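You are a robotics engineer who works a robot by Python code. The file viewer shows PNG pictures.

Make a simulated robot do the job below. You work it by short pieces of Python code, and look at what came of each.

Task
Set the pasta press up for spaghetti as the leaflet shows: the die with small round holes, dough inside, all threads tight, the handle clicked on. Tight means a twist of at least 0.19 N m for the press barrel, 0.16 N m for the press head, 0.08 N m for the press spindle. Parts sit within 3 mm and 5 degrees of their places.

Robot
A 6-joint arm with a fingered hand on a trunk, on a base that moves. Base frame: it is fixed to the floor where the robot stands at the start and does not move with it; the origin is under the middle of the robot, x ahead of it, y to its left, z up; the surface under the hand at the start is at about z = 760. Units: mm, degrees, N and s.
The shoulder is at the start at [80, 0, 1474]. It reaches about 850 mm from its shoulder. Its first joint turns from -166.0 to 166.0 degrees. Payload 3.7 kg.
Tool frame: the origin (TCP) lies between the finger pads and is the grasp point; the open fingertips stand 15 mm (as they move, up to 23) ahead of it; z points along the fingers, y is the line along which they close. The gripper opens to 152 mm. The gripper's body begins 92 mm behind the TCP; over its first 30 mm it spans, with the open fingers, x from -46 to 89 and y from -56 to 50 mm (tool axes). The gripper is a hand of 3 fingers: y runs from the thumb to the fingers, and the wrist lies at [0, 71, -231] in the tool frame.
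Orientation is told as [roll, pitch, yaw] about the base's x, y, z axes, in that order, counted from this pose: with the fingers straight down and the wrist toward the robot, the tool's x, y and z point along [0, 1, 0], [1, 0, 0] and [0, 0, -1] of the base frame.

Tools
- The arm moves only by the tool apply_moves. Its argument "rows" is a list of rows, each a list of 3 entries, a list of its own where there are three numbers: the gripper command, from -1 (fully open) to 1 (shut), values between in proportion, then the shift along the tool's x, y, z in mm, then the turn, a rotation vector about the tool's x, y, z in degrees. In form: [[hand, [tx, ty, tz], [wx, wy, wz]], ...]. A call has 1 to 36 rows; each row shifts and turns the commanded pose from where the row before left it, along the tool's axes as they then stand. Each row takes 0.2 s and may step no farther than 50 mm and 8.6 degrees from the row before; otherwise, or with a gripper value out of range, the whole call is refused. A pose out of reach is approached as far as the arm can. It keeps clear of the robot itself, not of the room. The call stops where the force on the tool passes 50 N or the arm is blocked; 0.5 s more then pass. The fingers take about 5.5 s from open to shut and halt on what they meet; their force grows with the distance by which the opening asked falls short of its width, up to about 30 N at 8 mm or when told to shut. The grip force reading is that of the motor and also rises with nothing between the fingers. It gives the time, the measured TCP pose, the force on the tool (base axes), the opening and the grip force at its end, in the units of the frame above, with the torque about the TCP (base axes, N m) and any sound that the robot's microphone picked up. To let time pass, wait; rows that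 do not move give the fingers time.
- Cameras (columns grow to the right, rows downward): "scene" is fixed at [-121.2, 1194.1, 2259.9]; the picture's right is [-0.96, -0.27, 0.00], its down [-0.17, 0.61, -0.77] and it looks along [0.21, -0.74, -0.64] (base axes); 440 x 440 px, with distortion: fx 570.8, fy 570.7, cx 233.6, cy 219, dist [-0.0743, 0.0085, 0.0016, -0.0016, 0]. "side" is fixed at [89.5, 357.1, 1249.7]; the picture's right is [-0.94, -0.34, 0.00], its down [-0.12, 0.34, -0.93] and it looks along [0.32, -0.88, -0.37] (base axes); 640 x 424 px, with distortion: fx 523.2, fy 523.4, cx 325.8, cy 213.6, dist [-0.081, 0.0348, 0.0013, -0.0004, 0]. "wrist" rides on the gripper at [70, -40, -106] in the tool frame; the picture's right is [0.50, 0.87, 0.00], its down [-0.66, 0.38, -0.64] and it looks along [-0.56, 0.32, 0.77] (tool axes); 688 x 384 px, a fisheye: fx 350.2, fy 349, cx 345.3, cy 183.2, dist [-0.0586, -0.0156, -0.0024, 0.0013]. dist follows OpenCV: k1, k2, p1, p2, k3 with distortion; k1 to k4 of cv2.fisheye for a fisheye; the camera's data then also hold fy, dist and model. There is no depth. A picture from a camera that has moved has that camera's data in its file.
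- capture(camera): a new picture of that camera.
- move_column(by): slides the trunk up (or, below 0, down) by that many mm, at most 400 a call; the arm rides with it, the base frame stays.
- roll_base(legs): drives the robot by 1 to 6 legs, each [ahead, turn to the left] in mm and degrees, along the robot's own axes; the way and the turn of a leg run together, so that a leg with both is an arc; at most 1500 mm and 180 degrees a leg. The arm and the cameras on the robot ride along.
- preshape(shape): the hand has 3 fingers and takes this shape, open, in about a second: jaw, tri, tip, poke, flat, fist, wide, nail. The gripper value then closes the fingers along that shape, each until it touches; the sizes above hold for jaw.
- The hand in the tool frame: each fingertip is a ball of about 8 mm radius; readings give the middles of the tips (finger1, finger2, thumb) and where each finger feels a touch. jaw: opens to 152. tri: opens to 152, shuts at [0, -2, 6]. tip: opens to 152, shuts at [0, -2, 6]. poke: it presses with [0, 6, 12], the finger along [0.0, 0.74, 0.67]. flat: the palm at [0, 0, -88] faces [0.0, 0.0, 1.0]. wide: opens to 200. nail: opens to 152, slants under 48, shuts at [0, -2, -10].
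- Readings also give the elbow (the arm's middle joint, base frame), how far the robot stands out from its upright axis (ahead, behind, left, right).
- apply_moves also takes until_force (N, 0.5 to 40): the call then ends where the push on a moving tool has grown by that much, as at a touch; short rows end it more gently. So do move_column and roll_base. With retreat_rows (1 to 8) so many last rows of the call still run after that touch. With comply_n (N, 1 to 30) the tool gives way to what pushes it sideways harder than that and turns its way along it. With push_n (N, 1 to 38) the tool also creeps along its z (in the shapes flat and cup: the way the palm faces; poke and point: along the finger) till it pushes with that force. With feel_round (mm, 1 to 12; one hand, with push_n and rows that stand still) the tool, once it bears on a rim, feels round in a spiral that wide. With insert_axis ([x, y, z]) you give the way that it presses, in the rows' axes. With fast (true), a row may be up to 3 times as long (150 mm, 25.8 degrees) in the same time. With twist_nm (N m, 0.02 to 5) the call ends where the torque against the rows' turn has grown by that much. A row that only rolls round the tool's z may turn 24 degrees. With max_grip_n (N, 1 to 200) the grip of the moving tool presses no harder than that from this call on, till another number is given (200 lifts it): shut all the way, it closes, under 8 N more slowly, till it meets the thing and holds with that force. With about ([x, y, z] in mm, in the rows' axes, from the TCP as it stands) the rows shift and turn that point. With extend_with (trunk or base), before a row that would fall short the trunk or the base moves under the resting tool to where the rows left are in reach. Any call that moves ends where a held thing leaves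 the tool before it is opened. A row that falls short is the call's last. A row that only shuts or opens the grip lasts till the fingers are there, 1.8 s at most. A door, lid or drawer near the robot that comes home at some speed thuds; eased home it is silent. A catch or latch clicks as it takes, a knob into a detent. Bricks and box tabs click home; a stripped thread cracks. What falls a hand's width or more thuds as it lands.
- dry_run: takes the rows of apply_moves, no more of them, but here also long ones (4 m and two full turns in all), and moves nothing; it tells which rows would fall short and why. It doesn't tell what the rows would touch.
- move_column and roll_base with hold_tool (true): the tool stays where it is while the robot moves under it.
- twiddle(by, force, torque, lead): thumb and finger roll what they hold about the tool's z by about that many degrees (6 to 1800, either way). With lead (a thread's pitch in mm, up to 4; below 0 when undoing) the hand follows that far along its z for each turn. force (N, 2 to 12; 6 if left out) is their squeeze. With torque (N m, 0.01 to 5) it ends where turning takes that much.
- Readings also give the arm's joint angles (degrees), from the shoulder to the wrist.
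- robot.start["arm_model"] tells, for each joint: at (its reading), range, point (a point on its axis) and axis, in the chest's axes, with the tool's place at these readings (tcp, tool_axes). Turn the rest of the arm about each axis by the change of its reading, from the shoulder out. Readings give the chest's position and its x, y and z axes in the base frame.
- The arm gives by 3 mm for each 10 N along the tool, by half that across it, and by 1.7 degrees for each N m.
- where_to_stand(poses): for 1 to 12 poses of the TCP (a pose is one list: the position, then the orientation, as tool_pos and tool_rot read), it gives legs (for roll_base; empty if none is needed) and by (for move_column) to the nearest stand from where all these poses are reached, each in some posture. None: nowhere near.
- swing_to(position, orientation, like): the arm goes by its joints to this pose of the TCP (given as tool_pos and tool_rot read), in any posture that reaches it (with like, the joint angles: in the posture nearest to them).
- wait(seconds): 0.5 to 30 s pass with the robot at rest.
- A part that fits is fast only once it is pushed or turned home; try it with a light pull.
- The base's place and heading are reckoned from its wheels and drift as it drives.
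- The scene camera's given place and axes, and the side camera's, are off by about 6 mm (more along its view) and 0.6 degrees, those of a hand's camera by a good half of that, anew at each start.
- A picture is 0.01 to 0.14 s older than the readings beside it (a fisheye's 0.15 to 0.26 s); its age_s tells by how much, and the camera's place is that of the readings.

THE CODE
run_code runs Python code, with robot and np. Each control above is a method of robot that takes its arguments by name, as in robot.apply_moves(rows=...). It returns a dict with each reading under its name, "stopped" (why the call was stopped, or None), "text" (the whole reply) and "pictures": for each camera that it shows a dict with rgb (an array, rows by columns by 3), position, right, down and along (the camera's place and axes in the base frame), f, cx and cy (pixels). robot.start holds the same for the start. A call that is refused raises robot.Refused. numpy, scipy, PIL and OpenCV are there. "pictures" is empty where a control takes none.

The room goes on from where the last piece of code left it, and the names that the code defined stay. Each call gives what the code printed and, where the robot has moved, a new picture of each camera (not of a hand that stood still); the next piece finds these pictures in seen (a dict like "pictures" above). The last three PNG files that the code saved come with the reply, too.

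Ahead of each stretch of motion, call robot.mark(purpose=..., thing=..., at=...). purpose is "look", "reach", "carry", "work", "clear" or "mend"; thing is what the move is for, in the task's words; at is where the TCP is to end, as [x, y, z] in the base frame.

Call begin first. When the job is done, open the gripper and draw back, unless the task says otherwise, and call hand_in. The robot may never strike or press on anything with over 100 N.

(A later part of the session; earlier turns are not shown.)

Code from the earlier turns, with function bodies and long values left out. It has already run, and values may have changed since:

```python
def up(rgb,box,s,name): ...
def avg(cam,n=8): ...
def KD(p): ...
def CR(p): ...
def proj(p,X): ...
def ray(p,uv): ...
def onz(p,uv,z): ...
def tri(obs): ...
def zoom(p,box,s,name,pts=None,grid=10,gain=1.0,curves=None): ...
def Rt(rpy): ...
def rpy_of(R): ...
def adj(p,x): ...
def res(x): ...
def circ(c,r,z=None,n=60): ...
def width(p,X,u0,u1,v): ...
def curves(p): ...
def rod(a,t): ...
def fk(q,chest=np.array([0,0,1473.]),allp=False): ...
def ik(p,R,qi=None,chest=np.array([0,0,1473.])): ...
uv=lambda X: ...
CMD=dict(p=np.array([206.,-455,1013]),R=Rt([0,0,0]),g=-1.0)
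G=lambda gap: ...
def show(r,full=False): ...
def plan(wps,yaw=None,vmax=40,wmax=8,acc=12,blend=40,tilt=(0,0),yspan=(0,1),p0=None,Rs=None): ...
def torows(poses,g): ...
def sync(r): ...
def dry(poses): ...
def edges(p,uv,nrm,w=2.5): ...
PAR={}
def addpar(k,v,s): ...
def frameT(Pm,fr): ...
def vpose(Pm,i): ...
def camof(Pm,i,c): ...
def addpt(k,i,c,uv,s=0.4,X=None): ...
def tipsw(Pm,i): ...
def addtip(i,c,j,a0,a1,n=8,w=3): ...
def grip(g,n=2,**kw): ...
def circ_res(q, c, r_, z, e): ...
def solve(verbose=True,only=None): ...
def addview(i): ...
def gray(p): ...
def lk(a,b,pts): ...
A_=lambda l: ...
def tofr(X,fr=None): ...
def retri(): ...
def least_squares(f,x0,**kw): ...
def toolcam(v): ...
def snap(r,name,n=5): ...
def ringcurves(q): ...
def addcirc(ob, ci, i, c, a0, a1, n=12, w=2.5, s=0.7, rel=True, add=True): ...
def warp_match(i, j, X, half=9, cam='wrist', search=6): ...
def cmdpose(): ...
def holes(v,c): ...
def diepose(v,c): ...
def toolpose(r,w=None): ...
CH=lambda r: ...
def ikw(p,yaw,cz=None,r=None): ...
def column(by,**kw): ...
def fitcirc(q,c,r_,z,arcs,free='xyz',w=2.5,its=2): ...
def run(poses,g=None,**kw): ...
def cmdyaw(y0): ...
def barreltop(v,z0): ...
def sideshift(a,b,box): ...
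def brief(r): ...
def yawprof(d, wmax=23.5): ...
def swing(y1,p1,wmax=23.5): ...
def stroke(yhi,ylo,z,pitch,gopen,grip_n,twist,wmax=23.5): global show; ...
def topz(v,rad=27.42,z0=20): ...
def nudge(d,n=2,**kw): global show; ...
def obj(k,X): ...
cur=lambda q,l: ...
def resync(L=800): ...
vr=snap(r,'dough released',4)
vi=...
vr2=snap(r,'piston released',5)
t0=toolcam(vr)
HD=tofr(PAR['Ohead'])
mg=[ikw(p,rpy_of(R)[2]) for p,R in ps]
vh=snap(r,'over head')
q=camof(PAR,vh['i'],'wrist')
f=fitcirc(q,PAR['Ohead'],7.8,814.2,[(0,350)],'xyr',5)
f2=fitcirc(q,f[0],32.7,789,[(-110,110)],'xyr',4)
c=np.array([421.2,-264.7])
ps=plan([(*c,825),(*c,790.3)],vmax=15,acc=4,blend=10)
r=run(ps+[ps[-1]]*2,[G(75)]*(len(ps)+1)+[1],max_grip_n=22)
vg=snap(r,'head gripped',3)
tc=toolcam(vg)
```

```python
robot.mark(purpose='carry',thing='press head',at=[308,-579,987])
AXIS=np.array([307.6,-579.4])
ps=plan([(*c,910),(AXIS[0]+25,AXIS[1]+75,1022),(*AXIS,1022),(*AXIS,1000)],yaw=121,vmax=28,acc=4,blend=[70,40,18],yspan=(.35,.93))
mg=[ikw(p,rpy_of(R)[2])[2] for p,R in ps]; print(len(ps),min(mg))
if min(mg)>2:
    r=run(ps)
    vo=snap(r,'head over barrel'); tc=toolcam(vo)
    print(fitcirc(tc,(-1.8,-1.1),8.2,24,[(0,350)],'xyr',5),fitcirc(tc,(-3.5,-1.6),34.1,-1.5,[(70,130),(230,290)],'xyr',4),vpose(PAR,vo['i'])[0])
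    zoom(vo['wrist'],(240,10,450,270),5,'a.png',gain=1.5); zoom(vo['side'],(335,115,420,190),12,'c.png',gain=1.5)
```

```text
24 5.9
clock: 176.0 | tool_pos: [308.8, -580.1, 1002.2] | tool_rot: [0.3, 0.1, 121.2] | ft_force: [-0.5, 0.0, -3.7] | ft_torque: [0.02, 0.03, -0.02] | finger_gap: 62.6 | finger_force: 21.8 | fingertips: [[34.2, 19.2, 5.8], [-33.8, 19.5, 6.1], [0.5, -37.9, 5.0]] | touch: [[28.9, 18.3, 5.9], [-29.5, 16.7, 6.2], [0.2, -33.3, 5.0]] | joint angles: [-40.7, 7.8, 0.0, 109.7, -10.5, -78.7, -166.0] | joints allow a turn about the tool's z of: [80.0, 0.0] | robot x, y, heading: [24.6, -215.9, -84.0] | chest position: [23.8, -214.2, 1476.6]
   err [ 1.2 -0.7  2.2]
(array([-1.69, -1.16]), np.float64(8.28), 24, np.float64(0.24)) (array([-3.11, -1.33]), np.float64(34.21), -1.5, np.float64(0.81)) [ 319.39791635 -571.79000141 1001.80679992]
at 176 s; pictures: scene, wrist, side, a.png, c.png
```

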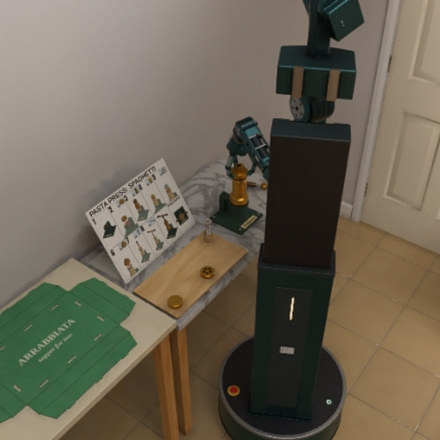

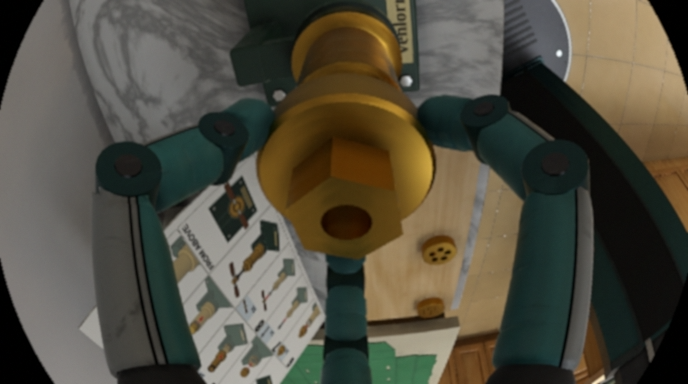

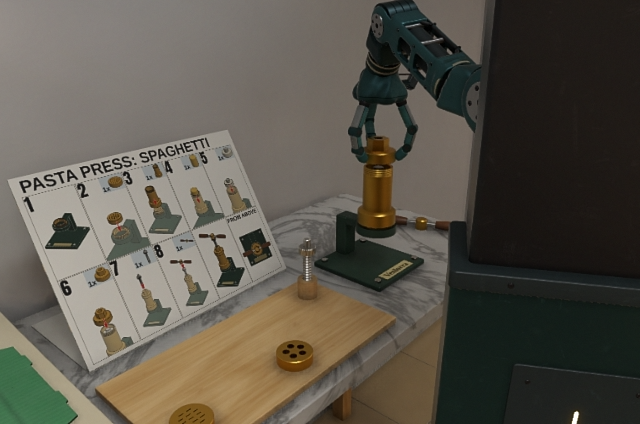

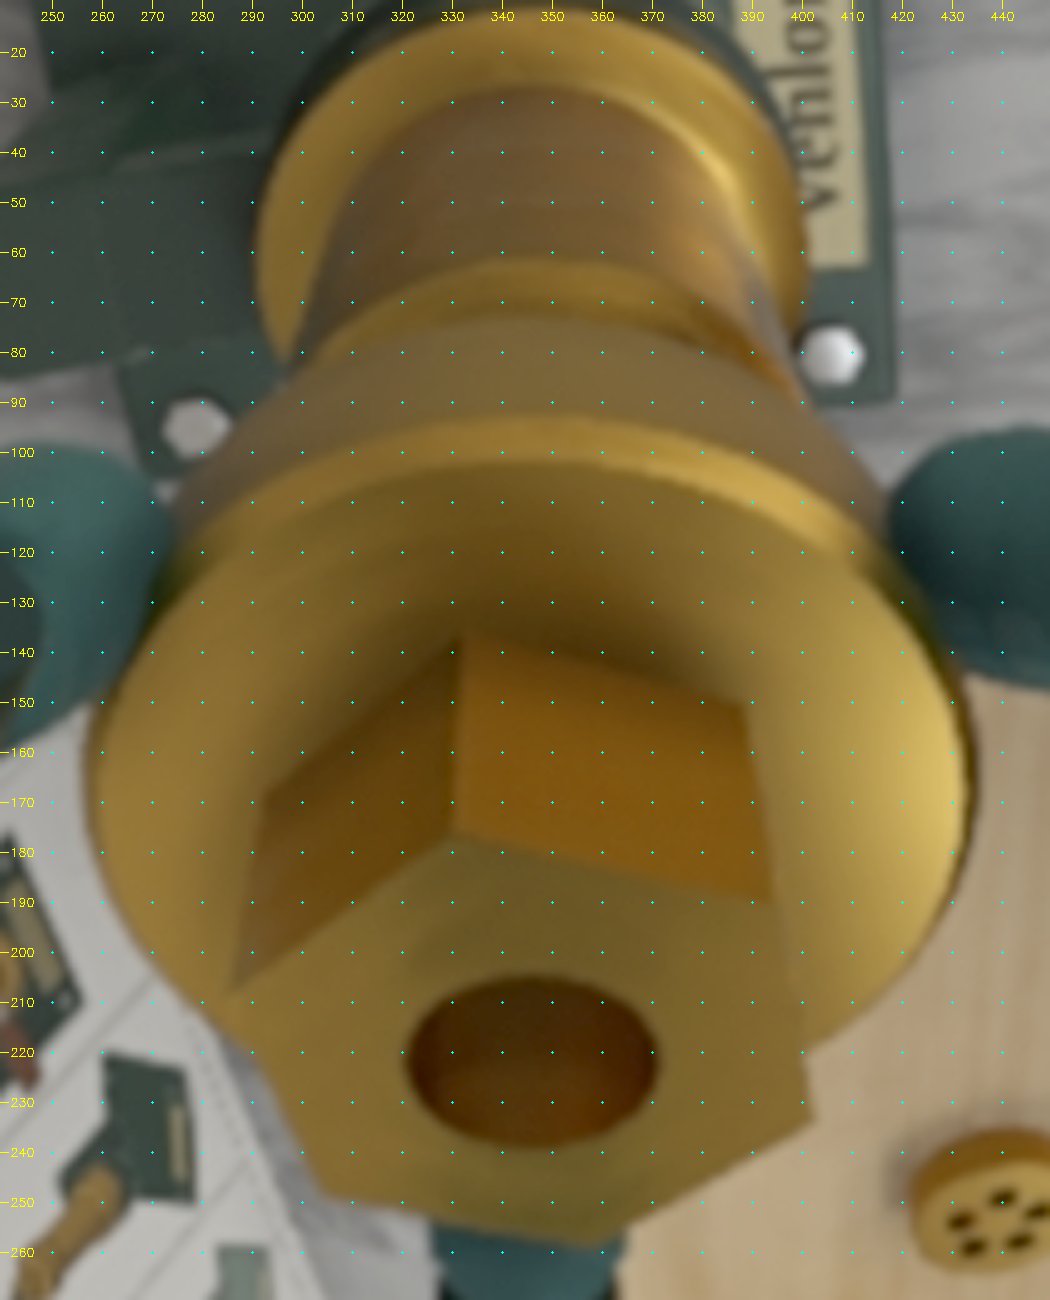

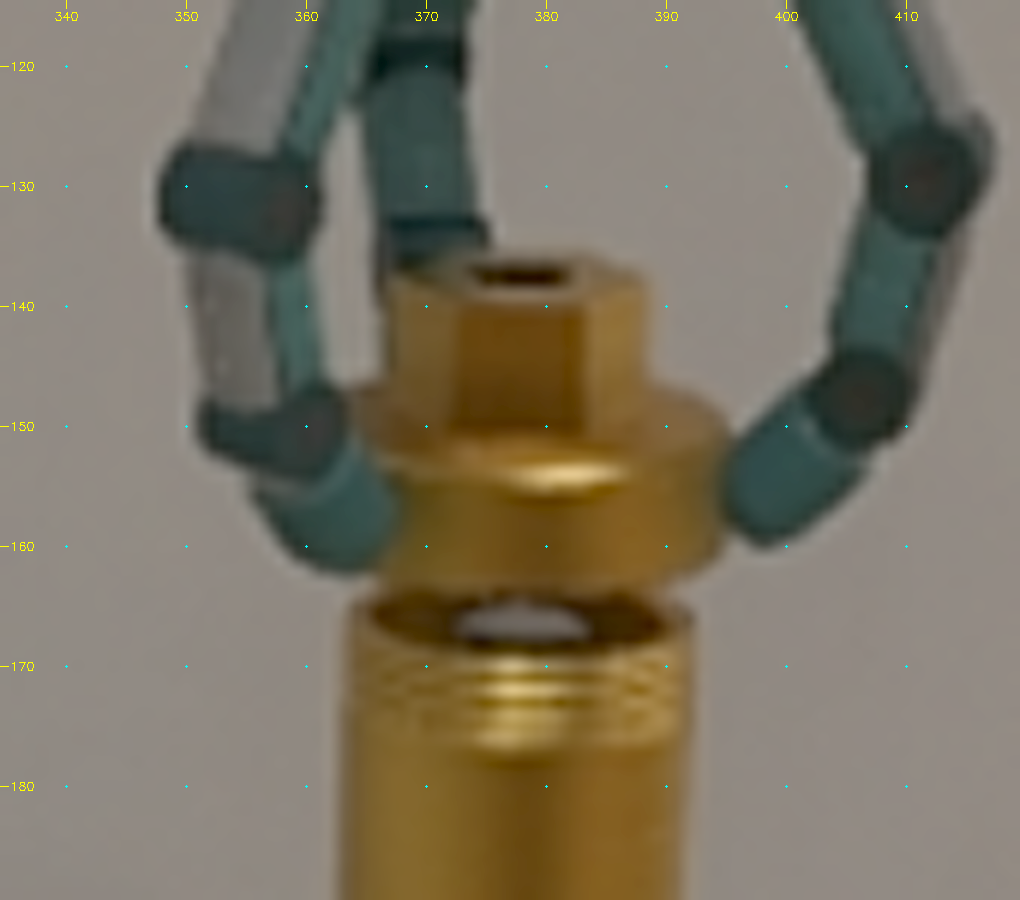

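```python
c=CMD['p'][:2]+[-1.1,0]
r=run(plan([(*c,997),(*c,980)],vmax=2.5,blend=2),until_force=5)
vi=snap(r,'head on barrel'); tc=toolcam(vi)
print(fitcirc(tc,(-1.8,-1.1),8.2,24,[(0,350)],'xyr',5),vpose(PAR,vi['i'])[0])
zoom(vi['side'],(335,115,420,190),12,'c.png',gain=1.5)
```

```text
clock: 178.5 | tool_pos: [306.8, -580.2, 985.0] | tool_rot: [-0.1, 0.1, 121.2] | ft_force: [0.5, -0.5, -2.2] | ft_torque: [0.03, -0.07, -0.02] | finger_gap: 62.0 | finger_force: 22.1 | fingertips: [[34.2, 19.2, 5.8], [-33.8, 19.3, 5.9], [0.5, -37.9, 5.0]] | touch: [[29.6, 17.8, 5.6], [-29.7, 16.9, 5.9], [0.0, -33.2, 5.3]] | joint angles: [-40.4, 6.7, 0.0, 107.4, -10.2, -75.3, -165.4] | joints allow a turn about the tool's z of: [80.0, 0.0] | robot x, y, heading: [24.6, -215.9, -84.0] | chest position: [24.3, -213.5, 1475.6] | stopped in row 9: the force on the tool changed by as much as was asked; the commanded pose now lies on the row's line, as far along as the tool got
   cmd now [ 307.4 -579.4  983.9]
(array([-1.5 , -1.23]), np.float64(8.28), 24, np.float64(0.17)) [ 317.88811488 -571.27167169  984.97515889]
at 178 s; pictures: scene, wrist, side, c.png
```

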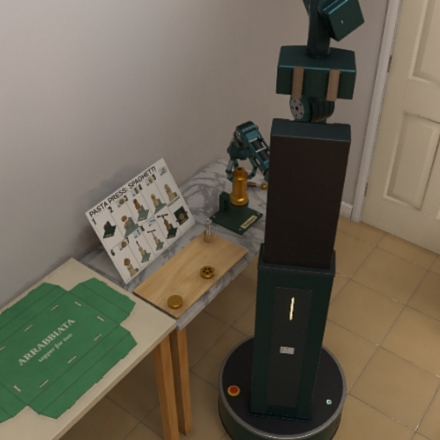

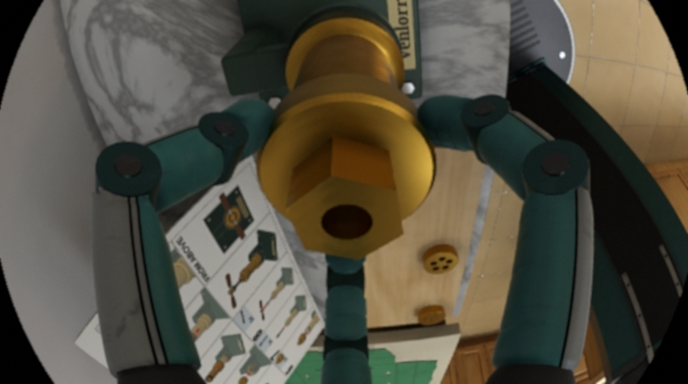

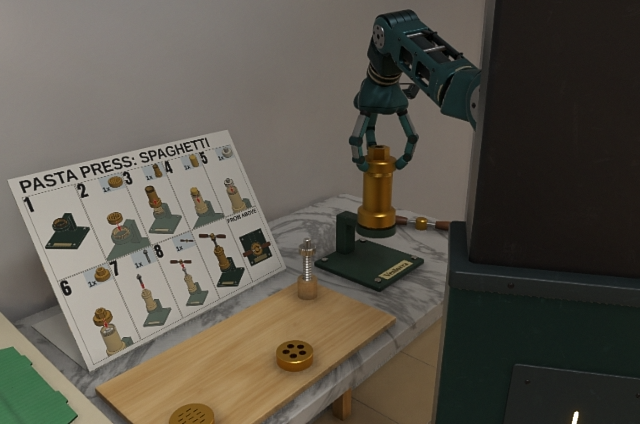

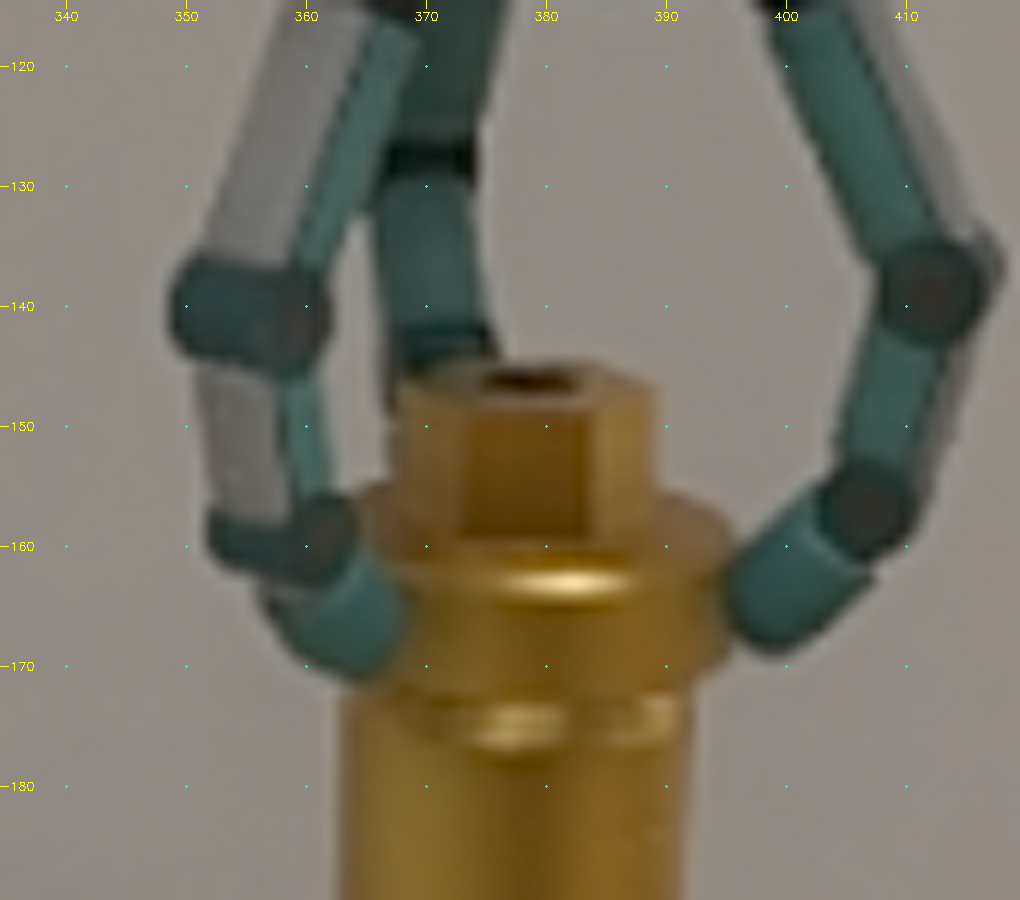

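```python
robot.mark(purpose='work',thing='press head',at=[308,-579,976])
AXIS=np.array([307.5,-579.3])
r=run(swing(44,[*AXIS,CMD['p'][2]-1.3],13),1,twist_nm=0.12)
vs0=snap(r,'head stroke',3)
def holez(v): 
    f=fitcirc(toolcam(v),(-1.6,-1.1),8.25,24,[(0,350)],'xy',5); c=f[0]; return round(24-(c[0]*.866+c[1]*.5)*78/82,2),round(c[0]*.5-c[1]*.866,2),f[3]
print(holez(vi),holez(vs0),sideshift(vi,vs0,(371,143,386,149)))
if not r['stopped']:
    for k in range(3):
        r=stroke(121,44,CMD['p'][2]+(.5 if k==0 else 0),3,73,10,0.11,wmax=16)
        v=snap(r,'head stroke',3); print('   hole',holez(v),vpose(PAR,v['i'])[0][2].round(1))
        if r['stopped']: break
zoom(v['side'],(335,115,420,190),10,'c.png',gain=1.5)
```

```text
clock: 180.4 | tool_pos: [306.2, -580.1, 984.2] | tool_rot: [-0.2, 0.1, 44.0] | ft_force: [-3.2, -0.5, -0.3] | ft_torque: [-0.01, 0.04, 0.04] | finger_gap: 61.9 | finger_force: 21.5 | fingertips: [[34.2, 19.2, 5.8], [-33.8, 19.3, 5.9], [0.0, -38.1, 6.1]] | touch: [[28.3, 18.0, 6.7], [-29.8, 17.3, 5.9], [0.3, -32.8, 6.1]] | joint angles: [-47.8, 18.7, 0.0, 90.0, -42.6, -110.5, -94.8] | joints allow a turn about the tool's z of: [0.0, -80.0] | robot x, y, heading: [24.6, -215.9, -84.0] | chest position: [23.9, -213.2, 1475.7]
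   err [-1.3 -0.8  1.6]
(np.float64(25.82), np.float64(0.32), np.float64(0.17)) (np.float64(25.91), np.float64(-0.0), np.float64(0.18)) (array([-2.15, 13.05]), 0.567)
t 185.1 [307.0, -578.3, 982.8] [0.0, 0.0, 121.0] F [0.1, 0.8, 2.0] T [-0.02, 0.0, -0.01] gap 63.4 9.7 | 
   err [-0.5  1.  -0.3]
t 186.6 [306.9, -579.0, 982.5] [0.0, 0.1, 43.9] F [0.4, 0.0, 1.3] T [-0.04, 0.02, 0.01] gap 63.4 10.4 | 
   err [-0.6  0.3  0. ]
   hole (np.float64(26.25), np.float64(0.06), np.float64(0.25)) 982.6
t 190.1 [306.9, -579.2, 980.3] [0.0, 0.0, 121.0] F [-0.3, 2.0, -1.0] T [-0.06, -0.02, 0.0] gap 63.3 10.0 | 
   err [-0.6  0.1 -2.2]
t 191.8 [306.4, -578.9, 979.8] [0.0, 0.1, 44.2] F [-0.2, 0.2, 0.7] T [-0.04, 0.04, -0.01] gap 63.3 10.4 | 
   err [-1.1  0.4 -2. ]
   hole (np.float64(28.26), np.float64(0.04), np.float64(0.28)) 980.5
t 195.3 [306.5, -580.2, 981.0] [0.0, -0.1, 120.9] F [-0.3, 0.6, 0.5] T [-0.01, -0.01, 0.01] gap 62.7 9.9 | 
   err [-1.  -0.9 -0.8]
t 197.0 [305.0, -579.2, 979.6] [0.0, 0.2, 44.0] F [-0.8, -2.0, 0.3] T [-0.03, 0.0, 0.01] gap 62.9 9.9 | 
   err [-2.5  0.1 -1.6]
   hole (np.float64(27.44), np.float64(0.46), np.float64(0.25)) 980.8
at 197 s; pictures: scene, wrist, side, c.png
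```

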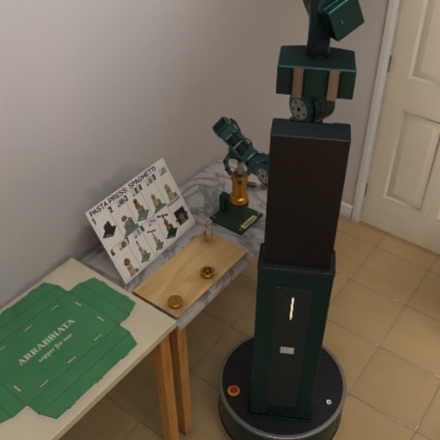

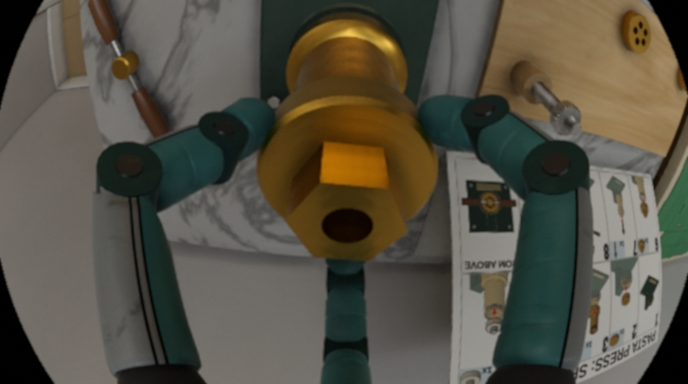

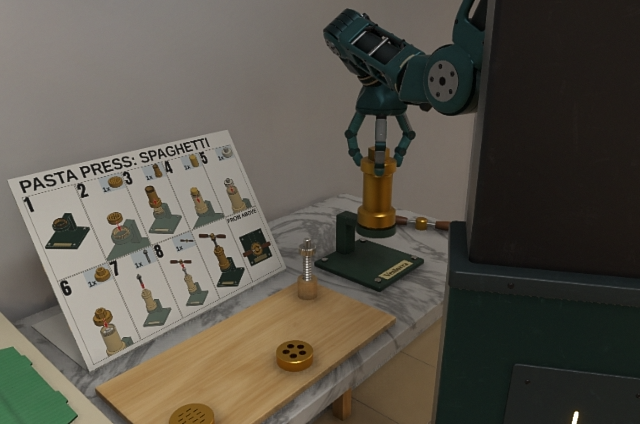

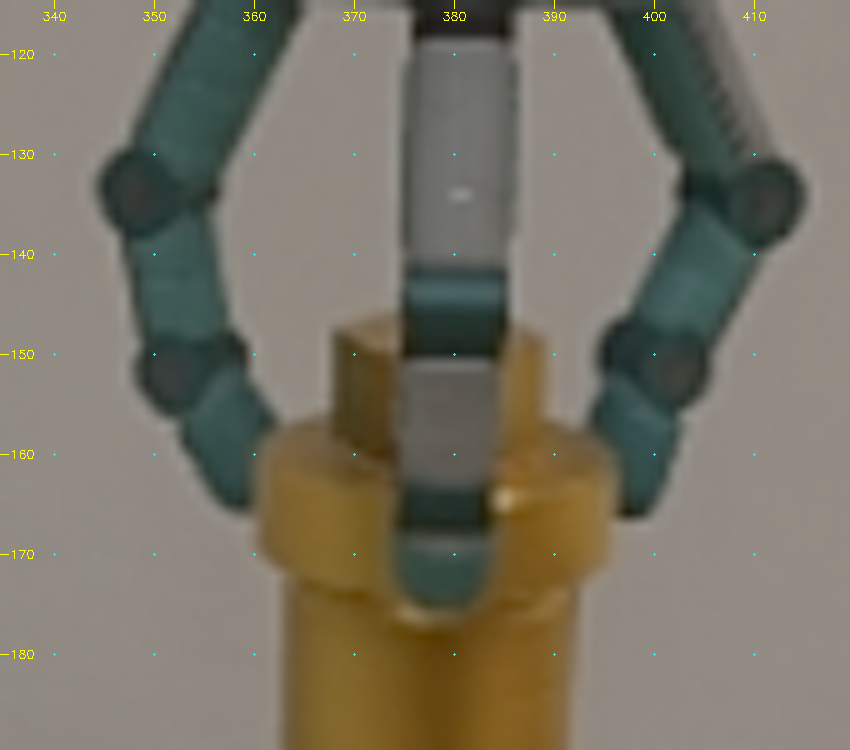

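```python
for k in range(14):
    r=stroke(121,42,CMD['p'][2]+(.5 if k==0 else 0),3,72,10,0.11,wmax=16)
    v=snap(r,'head stroke',2); h=holez(v); zt=vpose(PAR,v['i'])[0][2]; print('   hole',h,'top',round(zt+h[0],1))
    if r['stopped'] or abs(r['ft_torque'][2])>.1 or not 23.5<h[0]<30: break
zoom(v['side'],(335,115,420,190),10,'c.png',gain=1.5)
```

```text
t 200.4 [308.1, -578.1, 981.1] [0.2, 0.1, 121.1] F [-0.3, 0.4, -0.2] T [-0.01, -0.01, 0.03] gap 63.6 10.1 | 
   err [ 0.6  1.2 -0.6]
t 202.0 [307.7, -579.5, 980.9] [-0.2, 0.2, 41.6] F [1.9, 0.4, -0.2] T [0.04, 0.01, 0.05] gap 63.4 9.3 | 
   err [ 0.2 -0.2 -0.1]
   hole (np.float64(26.03), np.float64(0.25), np.float64(0.31)) top 1006.5
t 205.4 [308.0, -579.7, 981.5] [0.1, 0.3, 121.2] F [0.1, -0.8, -0.2] T [0.03, 0.0, 0.02] gap 63.1 9.8 | 
   err [ 0.5 -0.4  0.5]
t 207.2 [306.1, -580.1, 980.5] [-0.1, 0.0, 42.2] F [-2.3, -1.0, 0.4] T [0.01, 0.03, 0.04] gap 63.2 10.2 | 
   err [-1.4 -0.8  0.1]
   hole (np.float64(26.69), np.float64(0.93), np.float64(0.21)) top 1007.3
t 210.3 [307.3, -578.9, 979.1] [0.0, 0.0, 121.1] F [-0.3, 0.4, -0.2] T [0.0, -0.01, -0.01] gap 63.5 9.8 | 
   err [-0.2  0.4 -1.3]
t 212.4 [307.6, -578.6, 979.8] [0.3, 0.0, 42.0] F [-2.2, -2.3, 0.1] T [-0.05, 0.02, 0.01] gap 63.5 9.8 | 
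   err [0.1 0.7 0.1]
   hole (np.float64(27.1), np.float64(0.68), np.float64(0.2)) top 1006.2
t 215.7 [308.2, -579.7, 978.7] [0.0, 0.2, 120.9] F [-0.1, -0.8, 0.3] T [0.02, 0.01, -0.02] gap 63.1 9.7 | 
   err [ 0.7 -0.4 -1. ]
t 217.7 [306.9, -579.3, 980.4] [-0.1, 0.1, 42.2] F [-0.5, -0.9, 0.4] T [-0.04, 0.04, 0.03] gap 62.7 10.0 | 
   err [-0.6  0.   1.4]
   hole (np.float64(25.56), np.float64(0.6), np.float64(0.28)) top 1005.2
t 221.1 [307.8, -578.5, 978.3] [-0.1, -0.1, 120.9] F [0.5, 0.8, 0.1] T [0.01, -0.03, -0.02] gap 62.6 10.2 | 
   err [ 0.3  0.8 -0.7]
t 222.7 [307.6, -579.9, 978.8] [0.0, -0.1, 41.8] F [-0.5, -0.9, 0.1] T [-0.01, 0.02, -0.01] gap 62.0 10.5 | 
   err [ 0.1 -0.6  0.4]
   hole (np.float64(25.92), np.float64(0.51), np.float64(0.28)) top 1004.6
t 225.9 [307.1, -579.9, 977.1] [-0.2, 0.2, 121.2] F [-0.3, -0.8, -0.7] T [-0.01, 0.01, -0.04] gap 62.4 10.5 | 
   err [-0.4 -0.6 -1.3]
t 227.5 [307.0, -579.2, 977.6] [0.2, 0.0, 41.9] F [0.1, -2.3, 0.7] T [-0.04, -0.01, 0.05] gap 62.4 10.2 | 
   err [-0.5  0.1 -0.1]
   hole (np.float64(25.9), np.float64(0.51), np.float64(0.23)) top 1003.7
t 230.9 [307.6, -579.7, 977.8] [0.0, 0.1, 121.1] F [-0.4, 1.0, 0.6] T [-0.03, 0.02, -0.04] gap 63.4 10.2 | 
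   err [ 0.1 -0.4  0.1]
t 232.6 [307.1, -578.9, 977.4] [-0.2, 0.3, 42.0] F [0.7, -0.4, 0.1] T [0.01, 0.05, 0.05] gap 63.4 9.7 | 
   err [-0.4  0.4  0.3]
   hole (np.float64(25.62), np.float64(-0.31), np.float64(0.23)) top 1003.0
t 235.8 [307.6, -578.5, 977.0] [-0.1, 0.3, 121.2] F [-1.0, 0.6, 0.0] T [-0.04, 0.02, -0.02] gap 63.7 10.1 | 
   err [ 0.1  0.8 -0.1]
t 237.5 [307.3, -579.9, 977.5] [0.1, 0.1, 41.9] F [1.2, 0.3, 0.2] T [-0.05, 0.04, 0.05] gap 63.5 9.9 | 
   err [-0.2 -0.6  1.1]
   hole (np.float64(24.87), np.float64(0.35), np.float64(0.21)) top 1001.4
t 240.8 [306.7, -578.8, 977.2] [0.2, 0.3, 120.8] F [-0.9, 0.7, -0.3] T [-0.04, -0.02, -0.02] gap 63.2 9.9 | 
   err [-0.8  0.5  0.8]
t 242.4 [307.1, -578.9, 977.0] [-0.4, 0.2, 42.0] F [0.4, 0.6, 0.7] T [-0.03, 0.06, 0.02] gap 63.3 9.8 | 
   err [-0.4  0.4  1.2]
   hole (np.float64(24.57), np.float64(-0.0), np.float64(0.19)) top 1001.9
t 245.5 [307.5, -578.6, 975.3] [-0.1, 0.2, 120.8] F [-1.1, 0.8, 0.2] T [0.03, 0.03, 0.0] gap 63.7 10.0 | 
   err [ 0.   0.7 -0.5]
t 247.0 [307.6, -578.8, 974.9] [-0.1, -0.2, 65.5] F [1.1, 0.0, 0.9] T [0.01, -0.04, -0.29] gap 63.3 9.6 | stopped in row 6: the torque grew by the amount asked; the commanded pose is now the measured one
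   cmd now [ 306.9 -578.9  975.4]
   hole (np.float64(25.56), np.float64(-0.01), np.float64(0.23)) top 1000.4
at 247 s; pictures: scene, wrist, side, c.png
```

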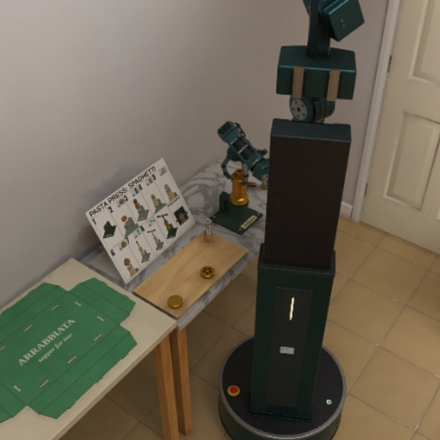

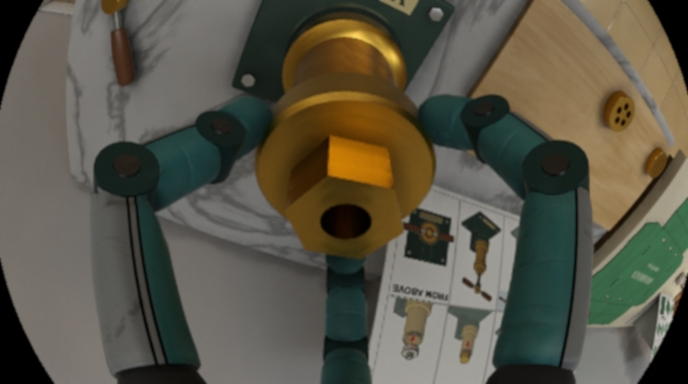

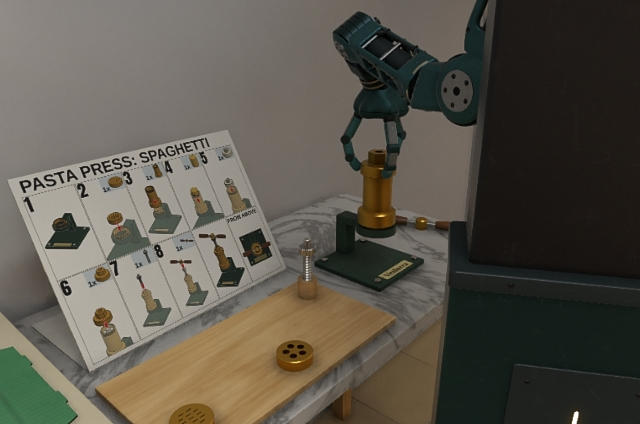

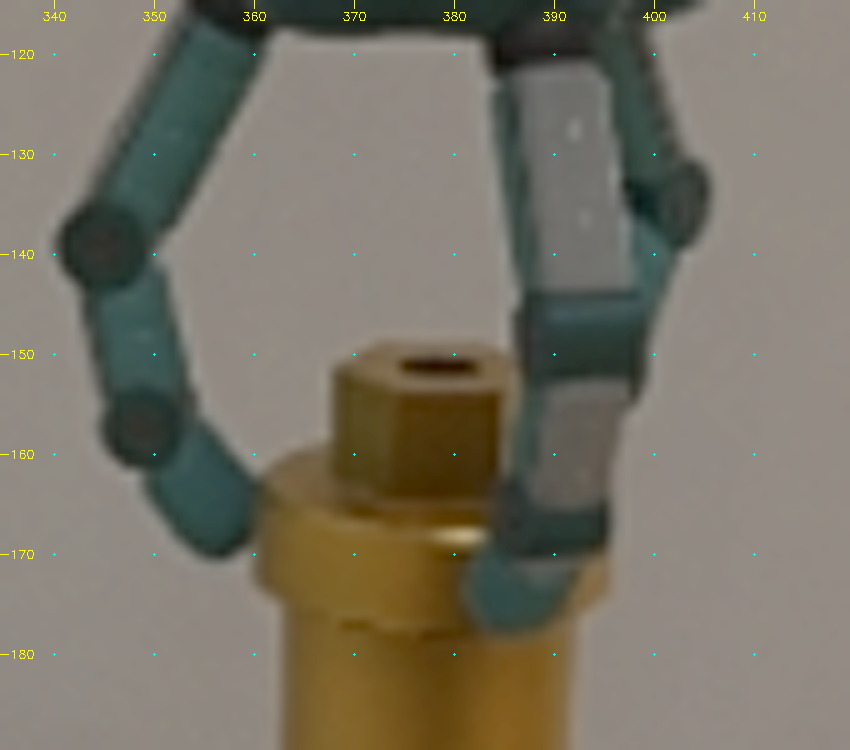

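```python
for k in range(8):
    r=nudge(2.0 if r['ft_torque'][2]<.05 else 1.0,max_grip_n=14)
    if r['ft_torque'][2]>=.25: break
```

```text
t 247.7 [307.5, -579.3, 976.1] [0.0, -0.2, 64.0] F [-1.3, 2.2, 0.4] T [0.02, -0.03, 0.11] gap 63.4 13.9 | 
   err [ 0.6 -0.4  0.7]
t 248.4 [307.4, -579.3, 975.9] [-0.1, -0.1, 63.2] F [-0.2, 2.1, 1.7] T [0.03, 0.0, 0.24] gap 63.1 13.8 | 
   err [ 0.5 -0.4  0.5]
t 248.9 [307.3, -579.2, 976.0] [-0.1, -0.1, 62.6] F [0.6, 0.8, 0.0] T [0.0, -0.03, 0.27] gap 63.1 14.4 | 
   err [ 0.4 -0.3  0.6]
at 249 s; pictures: scene, wrist, side
```

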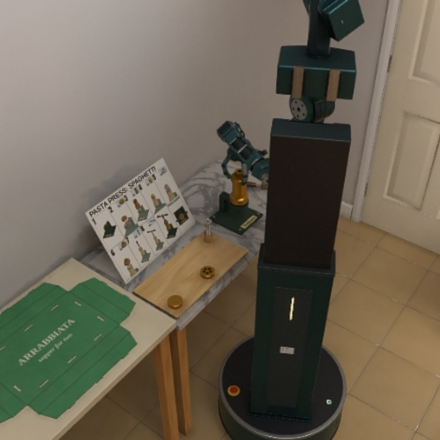

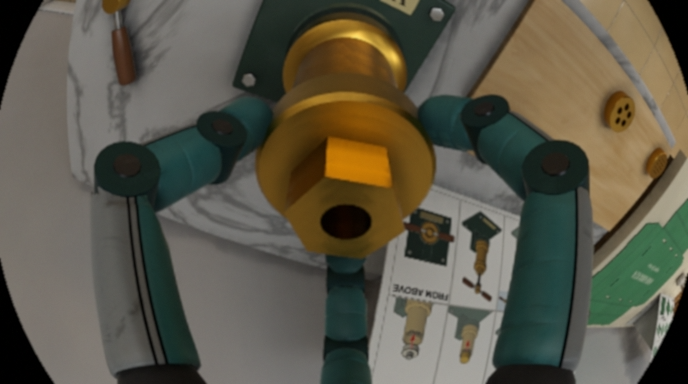

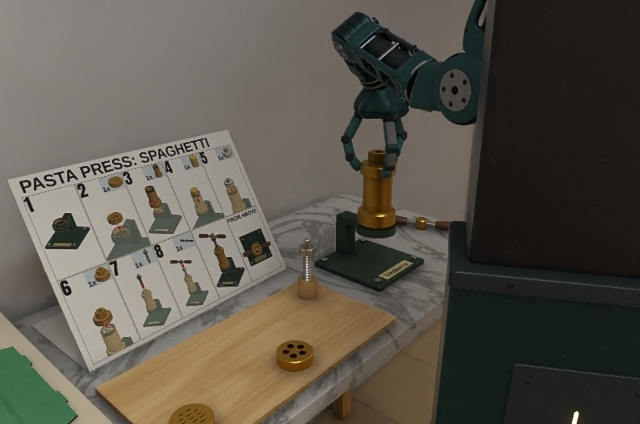

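```python
robot.mark(purpose='clear',thing='press head',at=[307,-579,1030])
r=grip(G(74),1); resync()
vht=snap(r,'head tight',4); print(holez(vht),vpose(PAR,vht['i'])[0])
SP=tofr(PAR['Xspindle']); print(SP)
robot.mark(purpose='reach',thing='press spindle',at=[SP[0],SP[1],865])
ps=plan([(*CMD['p'][:2],1045),(SP[0]-20,SP[1]-40,1030),(SP[0],SP[1],970),(SP[0],SP[1],915)],yaw=115,blend=[22,50,30],acc=8,yspan=(.0,.85))
mg=[ikw(p,rpy_of(R)[2]) for p,R in ps]; print(len(ps),min(m[2] for m in mg),max(m[1] for m in mg),[p.round().tolist() for p,R in ps[:6]])
if min(m[2] for m in mg)>2:
    r=run(ps,[G(74)]*4+[G(46)])
    vsp=snap(r,'over spindle',8)
    obj('spindle',PAR['Xspindle']); addpar('Ccol',[15,864.5],[2,5]); addpar('Cpin',[5,879.5],[2,5]); addpar('Chold',[17,804],[2,5]); addpar('Choldb',[17,772.3],[2,.5])
    L=[('spindle',k) for k in('col','pin','hold','holdb')]
    q=camof(PAR,vsp['i'],'wrist'); zoom(q,(290,15,400,175),8,'a.png',gain=1.4,curves=cur(q,L)); zoom(q,(295,60,395,160),12,'b.png',gain=1.2)
    q=camof(PAR,vsp['i'],'side'); zoom(q,(280,225,335,305),14,'c.png',gain=1.3,curves=cur(q,L))
```

```text
clock: 250.0 | tool_pos: [306.9, -578.2, 975.6] | tool_rot: [-0.1, -0.2, 62.0] | ft_force: [0.4, -0.2, 0.8] | mean force: [-0.01, 0.24, 0.52] | ft_torque: [-0.03, 0.0, -0.01] | finger_gap: 72.9 | finger_force: 0.1 | fingertips: [[38.3, 22.3, 5.8], [-39.5, 21.9, 5.7], [-0.7, -44.3, 6.5]] | joint angles: [-47.7, 14.8, 0.0, 93.9, -40.0, -99.3, -108.0] | joints allow a turn about the tool's z of: [30.0, -60.0] | robot x, y, heading: [24.6, -215.9, -84.0] | chest position: [23.4, -214.6, 1474.6]
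   err [-0.   0.7  0.2]
   commanded [ 306.77 -578.8   975.55] [-0.11 -0.25 61.94]
(np.float64(26.73), np.float64(-0.05), np.float64(0.18)) [ 317.18854154 -570.80895745  975.18849421]
[ 389.6444081  -408.25386439  879.54736481]
13 11.0 0.0 [[307.0, -579.0, 981.0], [307.0, -579.0, 994.0], [307.0, -579.0, 1015.0], [311.0, -571.0, 1041.0], [326.0, -538.0, 1040.0], [343.0, -503.0, 1036.0]]
clock: 253.1 | tool_pos: [389.0, -406.0, 914.7] | tool_rot: [0.0, 0.1, 115.1] | ft_force: [-0.3, -0.6, 0.0] | ft_torque: [-0.01, 0.0, 0.02] | finger_gap: 45.9 | finger_force: 0.1 | fingertips: [[26.9, 15.2, 5.9], [-27.9, 15.6, 5.2], [0.4, -31.1, 6.3]] | joint angles: [-75.2, 5.3, 0.0, 93.8, -33.4, -76.5, -122.3] | joints allow a turn about the tool's z of: [70.0, -40.0] | robot x, y, heading: [24.6, -215.9, -84.0] | chest position: [23.4, -214.6, 1474.6]
   err [-0.6  2.3 -0.3]
at 253 s; pictures: scene, wrist, side, a.png, b.png, c.png
```

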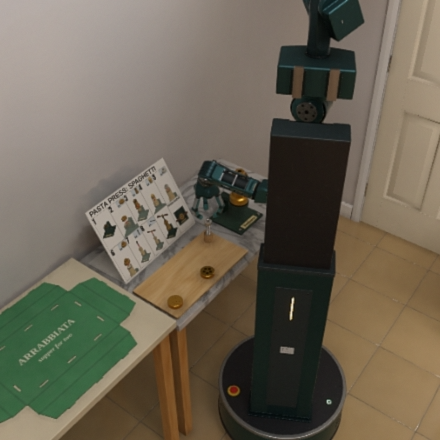

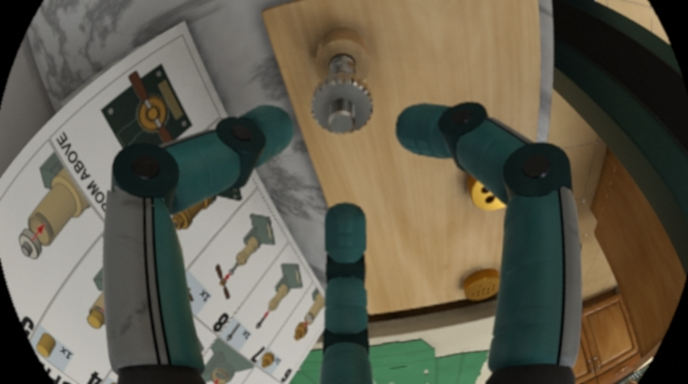

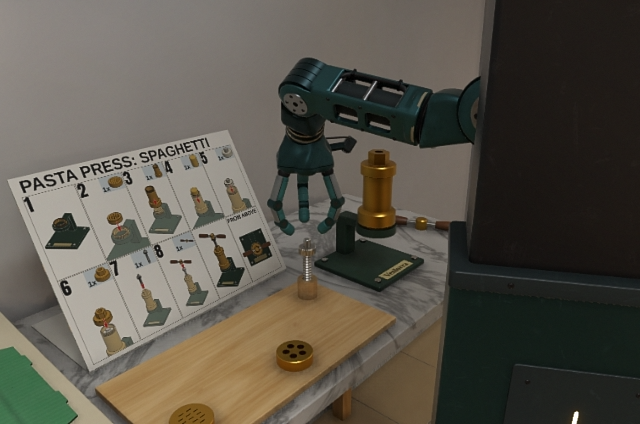

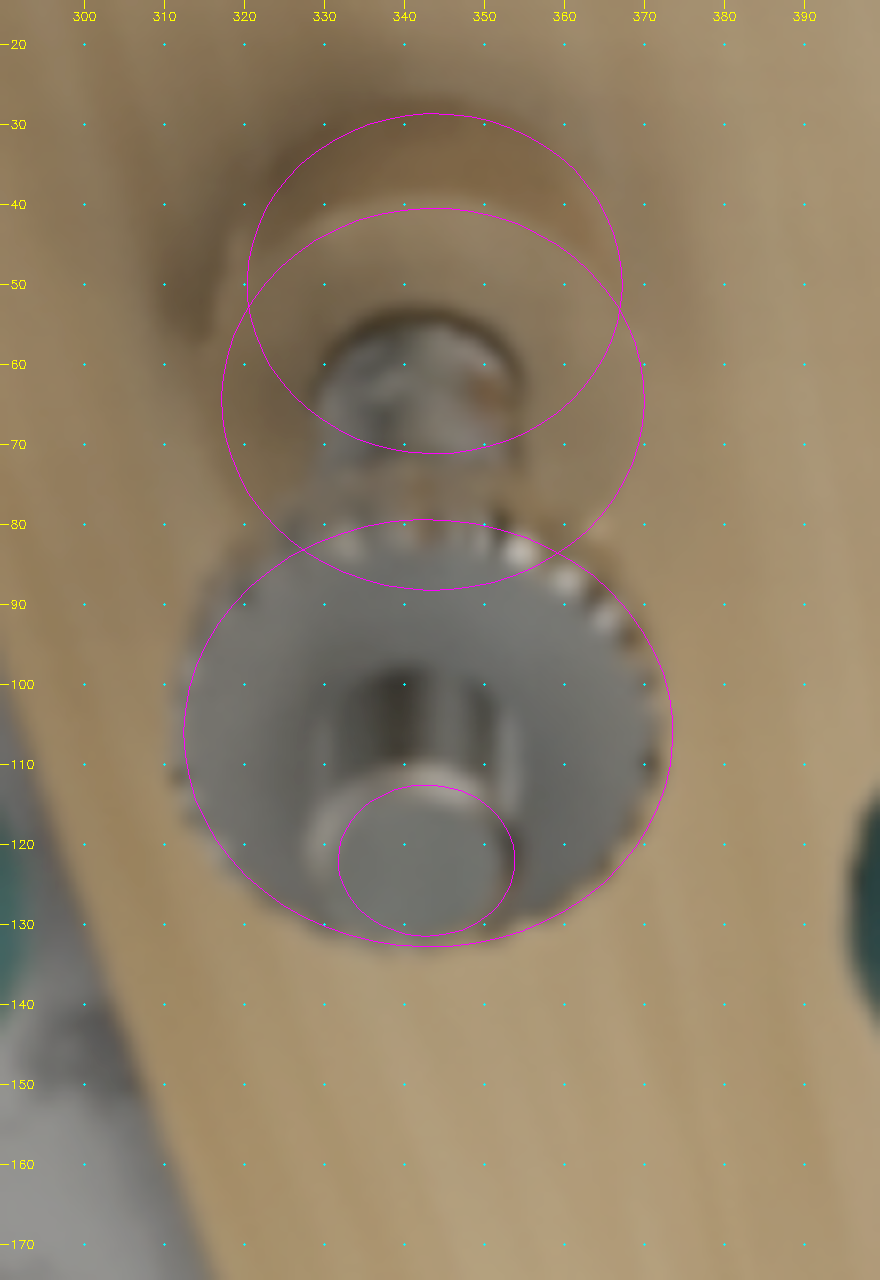

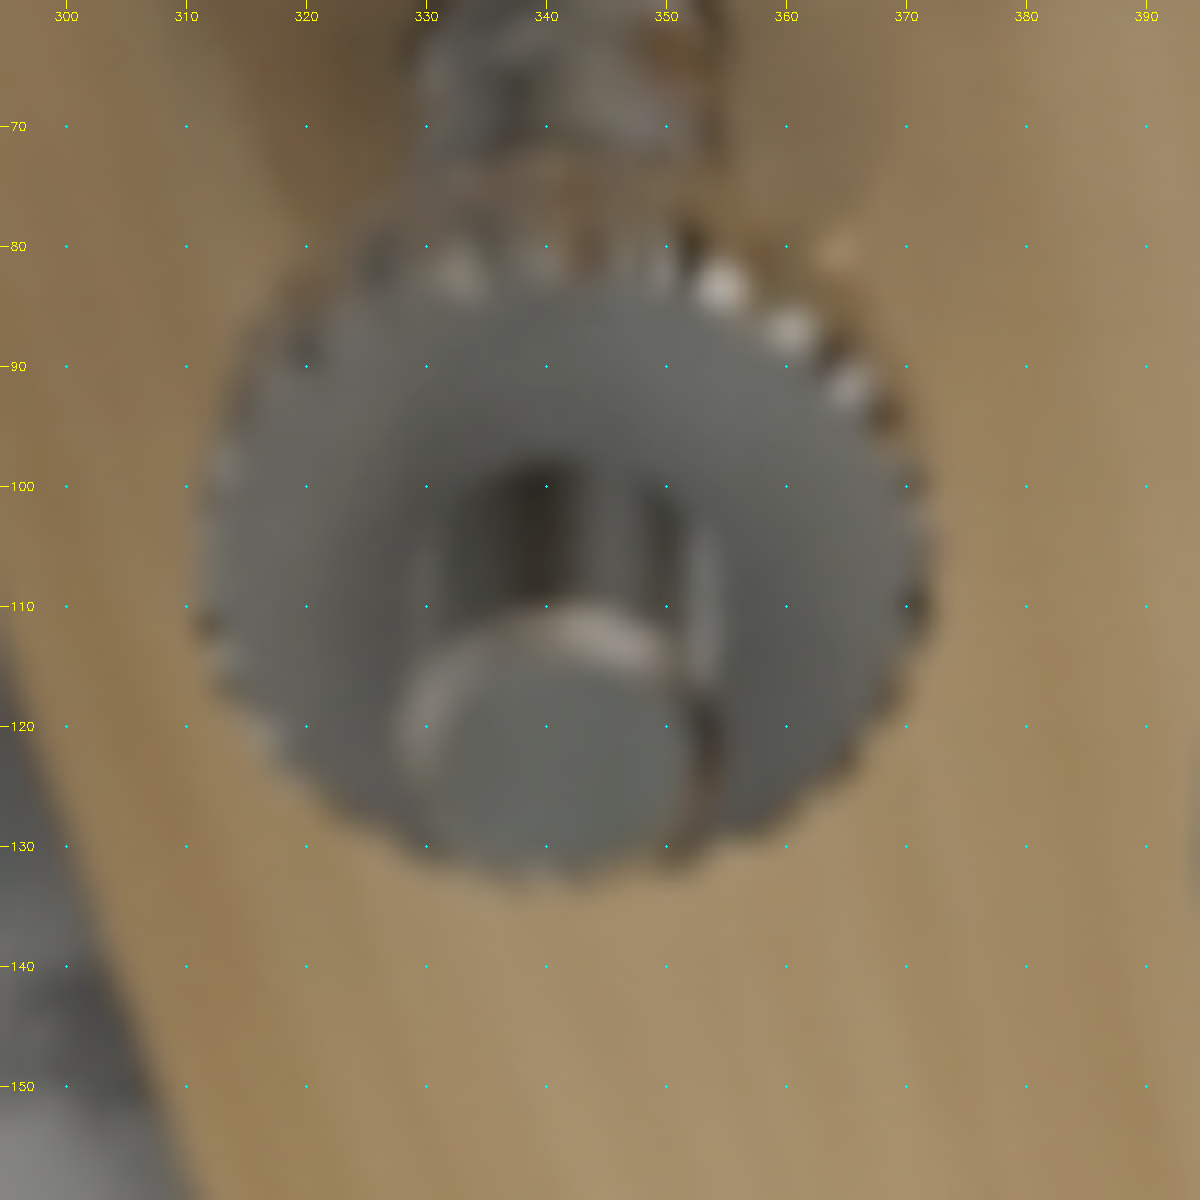

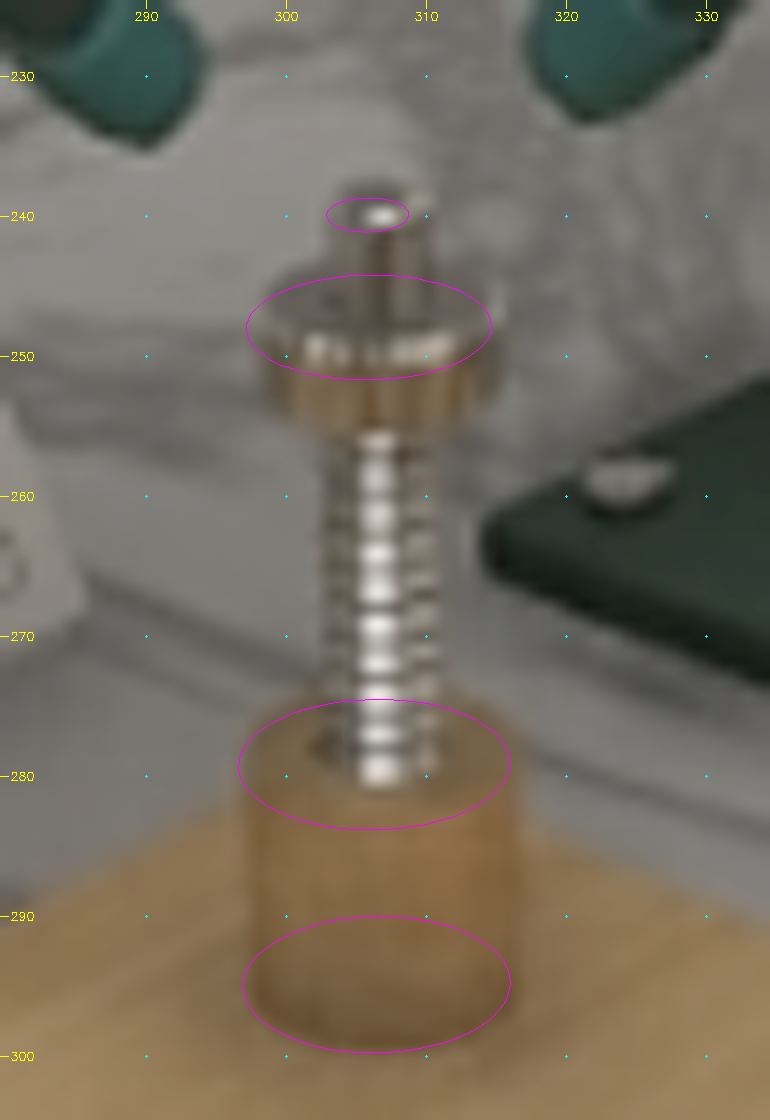

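```python
c=np.array([390,-409.7])
ps=plan([(*c,897),(*c,866.5)],vmax=14,acc=4,blend=10)
r=run(ps+[ps[-1]]*2,[G(42)]*(len(ps)+1)+[1],max_grip_n=16)
vg=snap(r,'spindle gripped',5); print(vpose(PAR,vg['i'])[0])
zoom(vg['wrist'],(280,50,410,230),7,'a.png',gain=1.4); zoom(vg['side'],(280,215,335,305),12,'c.png',gain=1.3)
```

```text
clock: 255.7 | tool_pos: [389.5, -408.5, 867.7] | tool_rot: [0.0, 0.1, 115.1] | ft_force: [-0.3, -0.6, -0.3] | mean force: [-0.14, 0.1, 0.1] | ft_torque: [0.04, -0.02, -0.01] | finger_gap: 26.5 | finger_force: 16.1 | fingertips: [[18.9, 10.7, 5.9], [-15.7, 8.2, 6.5], [0.5, -20.6, 5.1]] | touch: [[13.8, 7.7, 5.7], [-10.5, 6.5, 6.1], [1.2, -15.1, 5.4]] | joint angles: [-74.7, 6.1, 0.0, 82.4, -35.2, -67.5, -116.5] | joints allow a turn about the tool's z of: [300.0, -40.0] | robot x, y, heading: [24.6, -215.9, -84.0] | chest position: [23.7, -214.8, 1474.5]
   err [-0.5  1.2  1.2]
[ 397.25708987 -400.05028274  867.12127631]
at 256 s; pictures: scene, wrist, side, a.png, c.png
```

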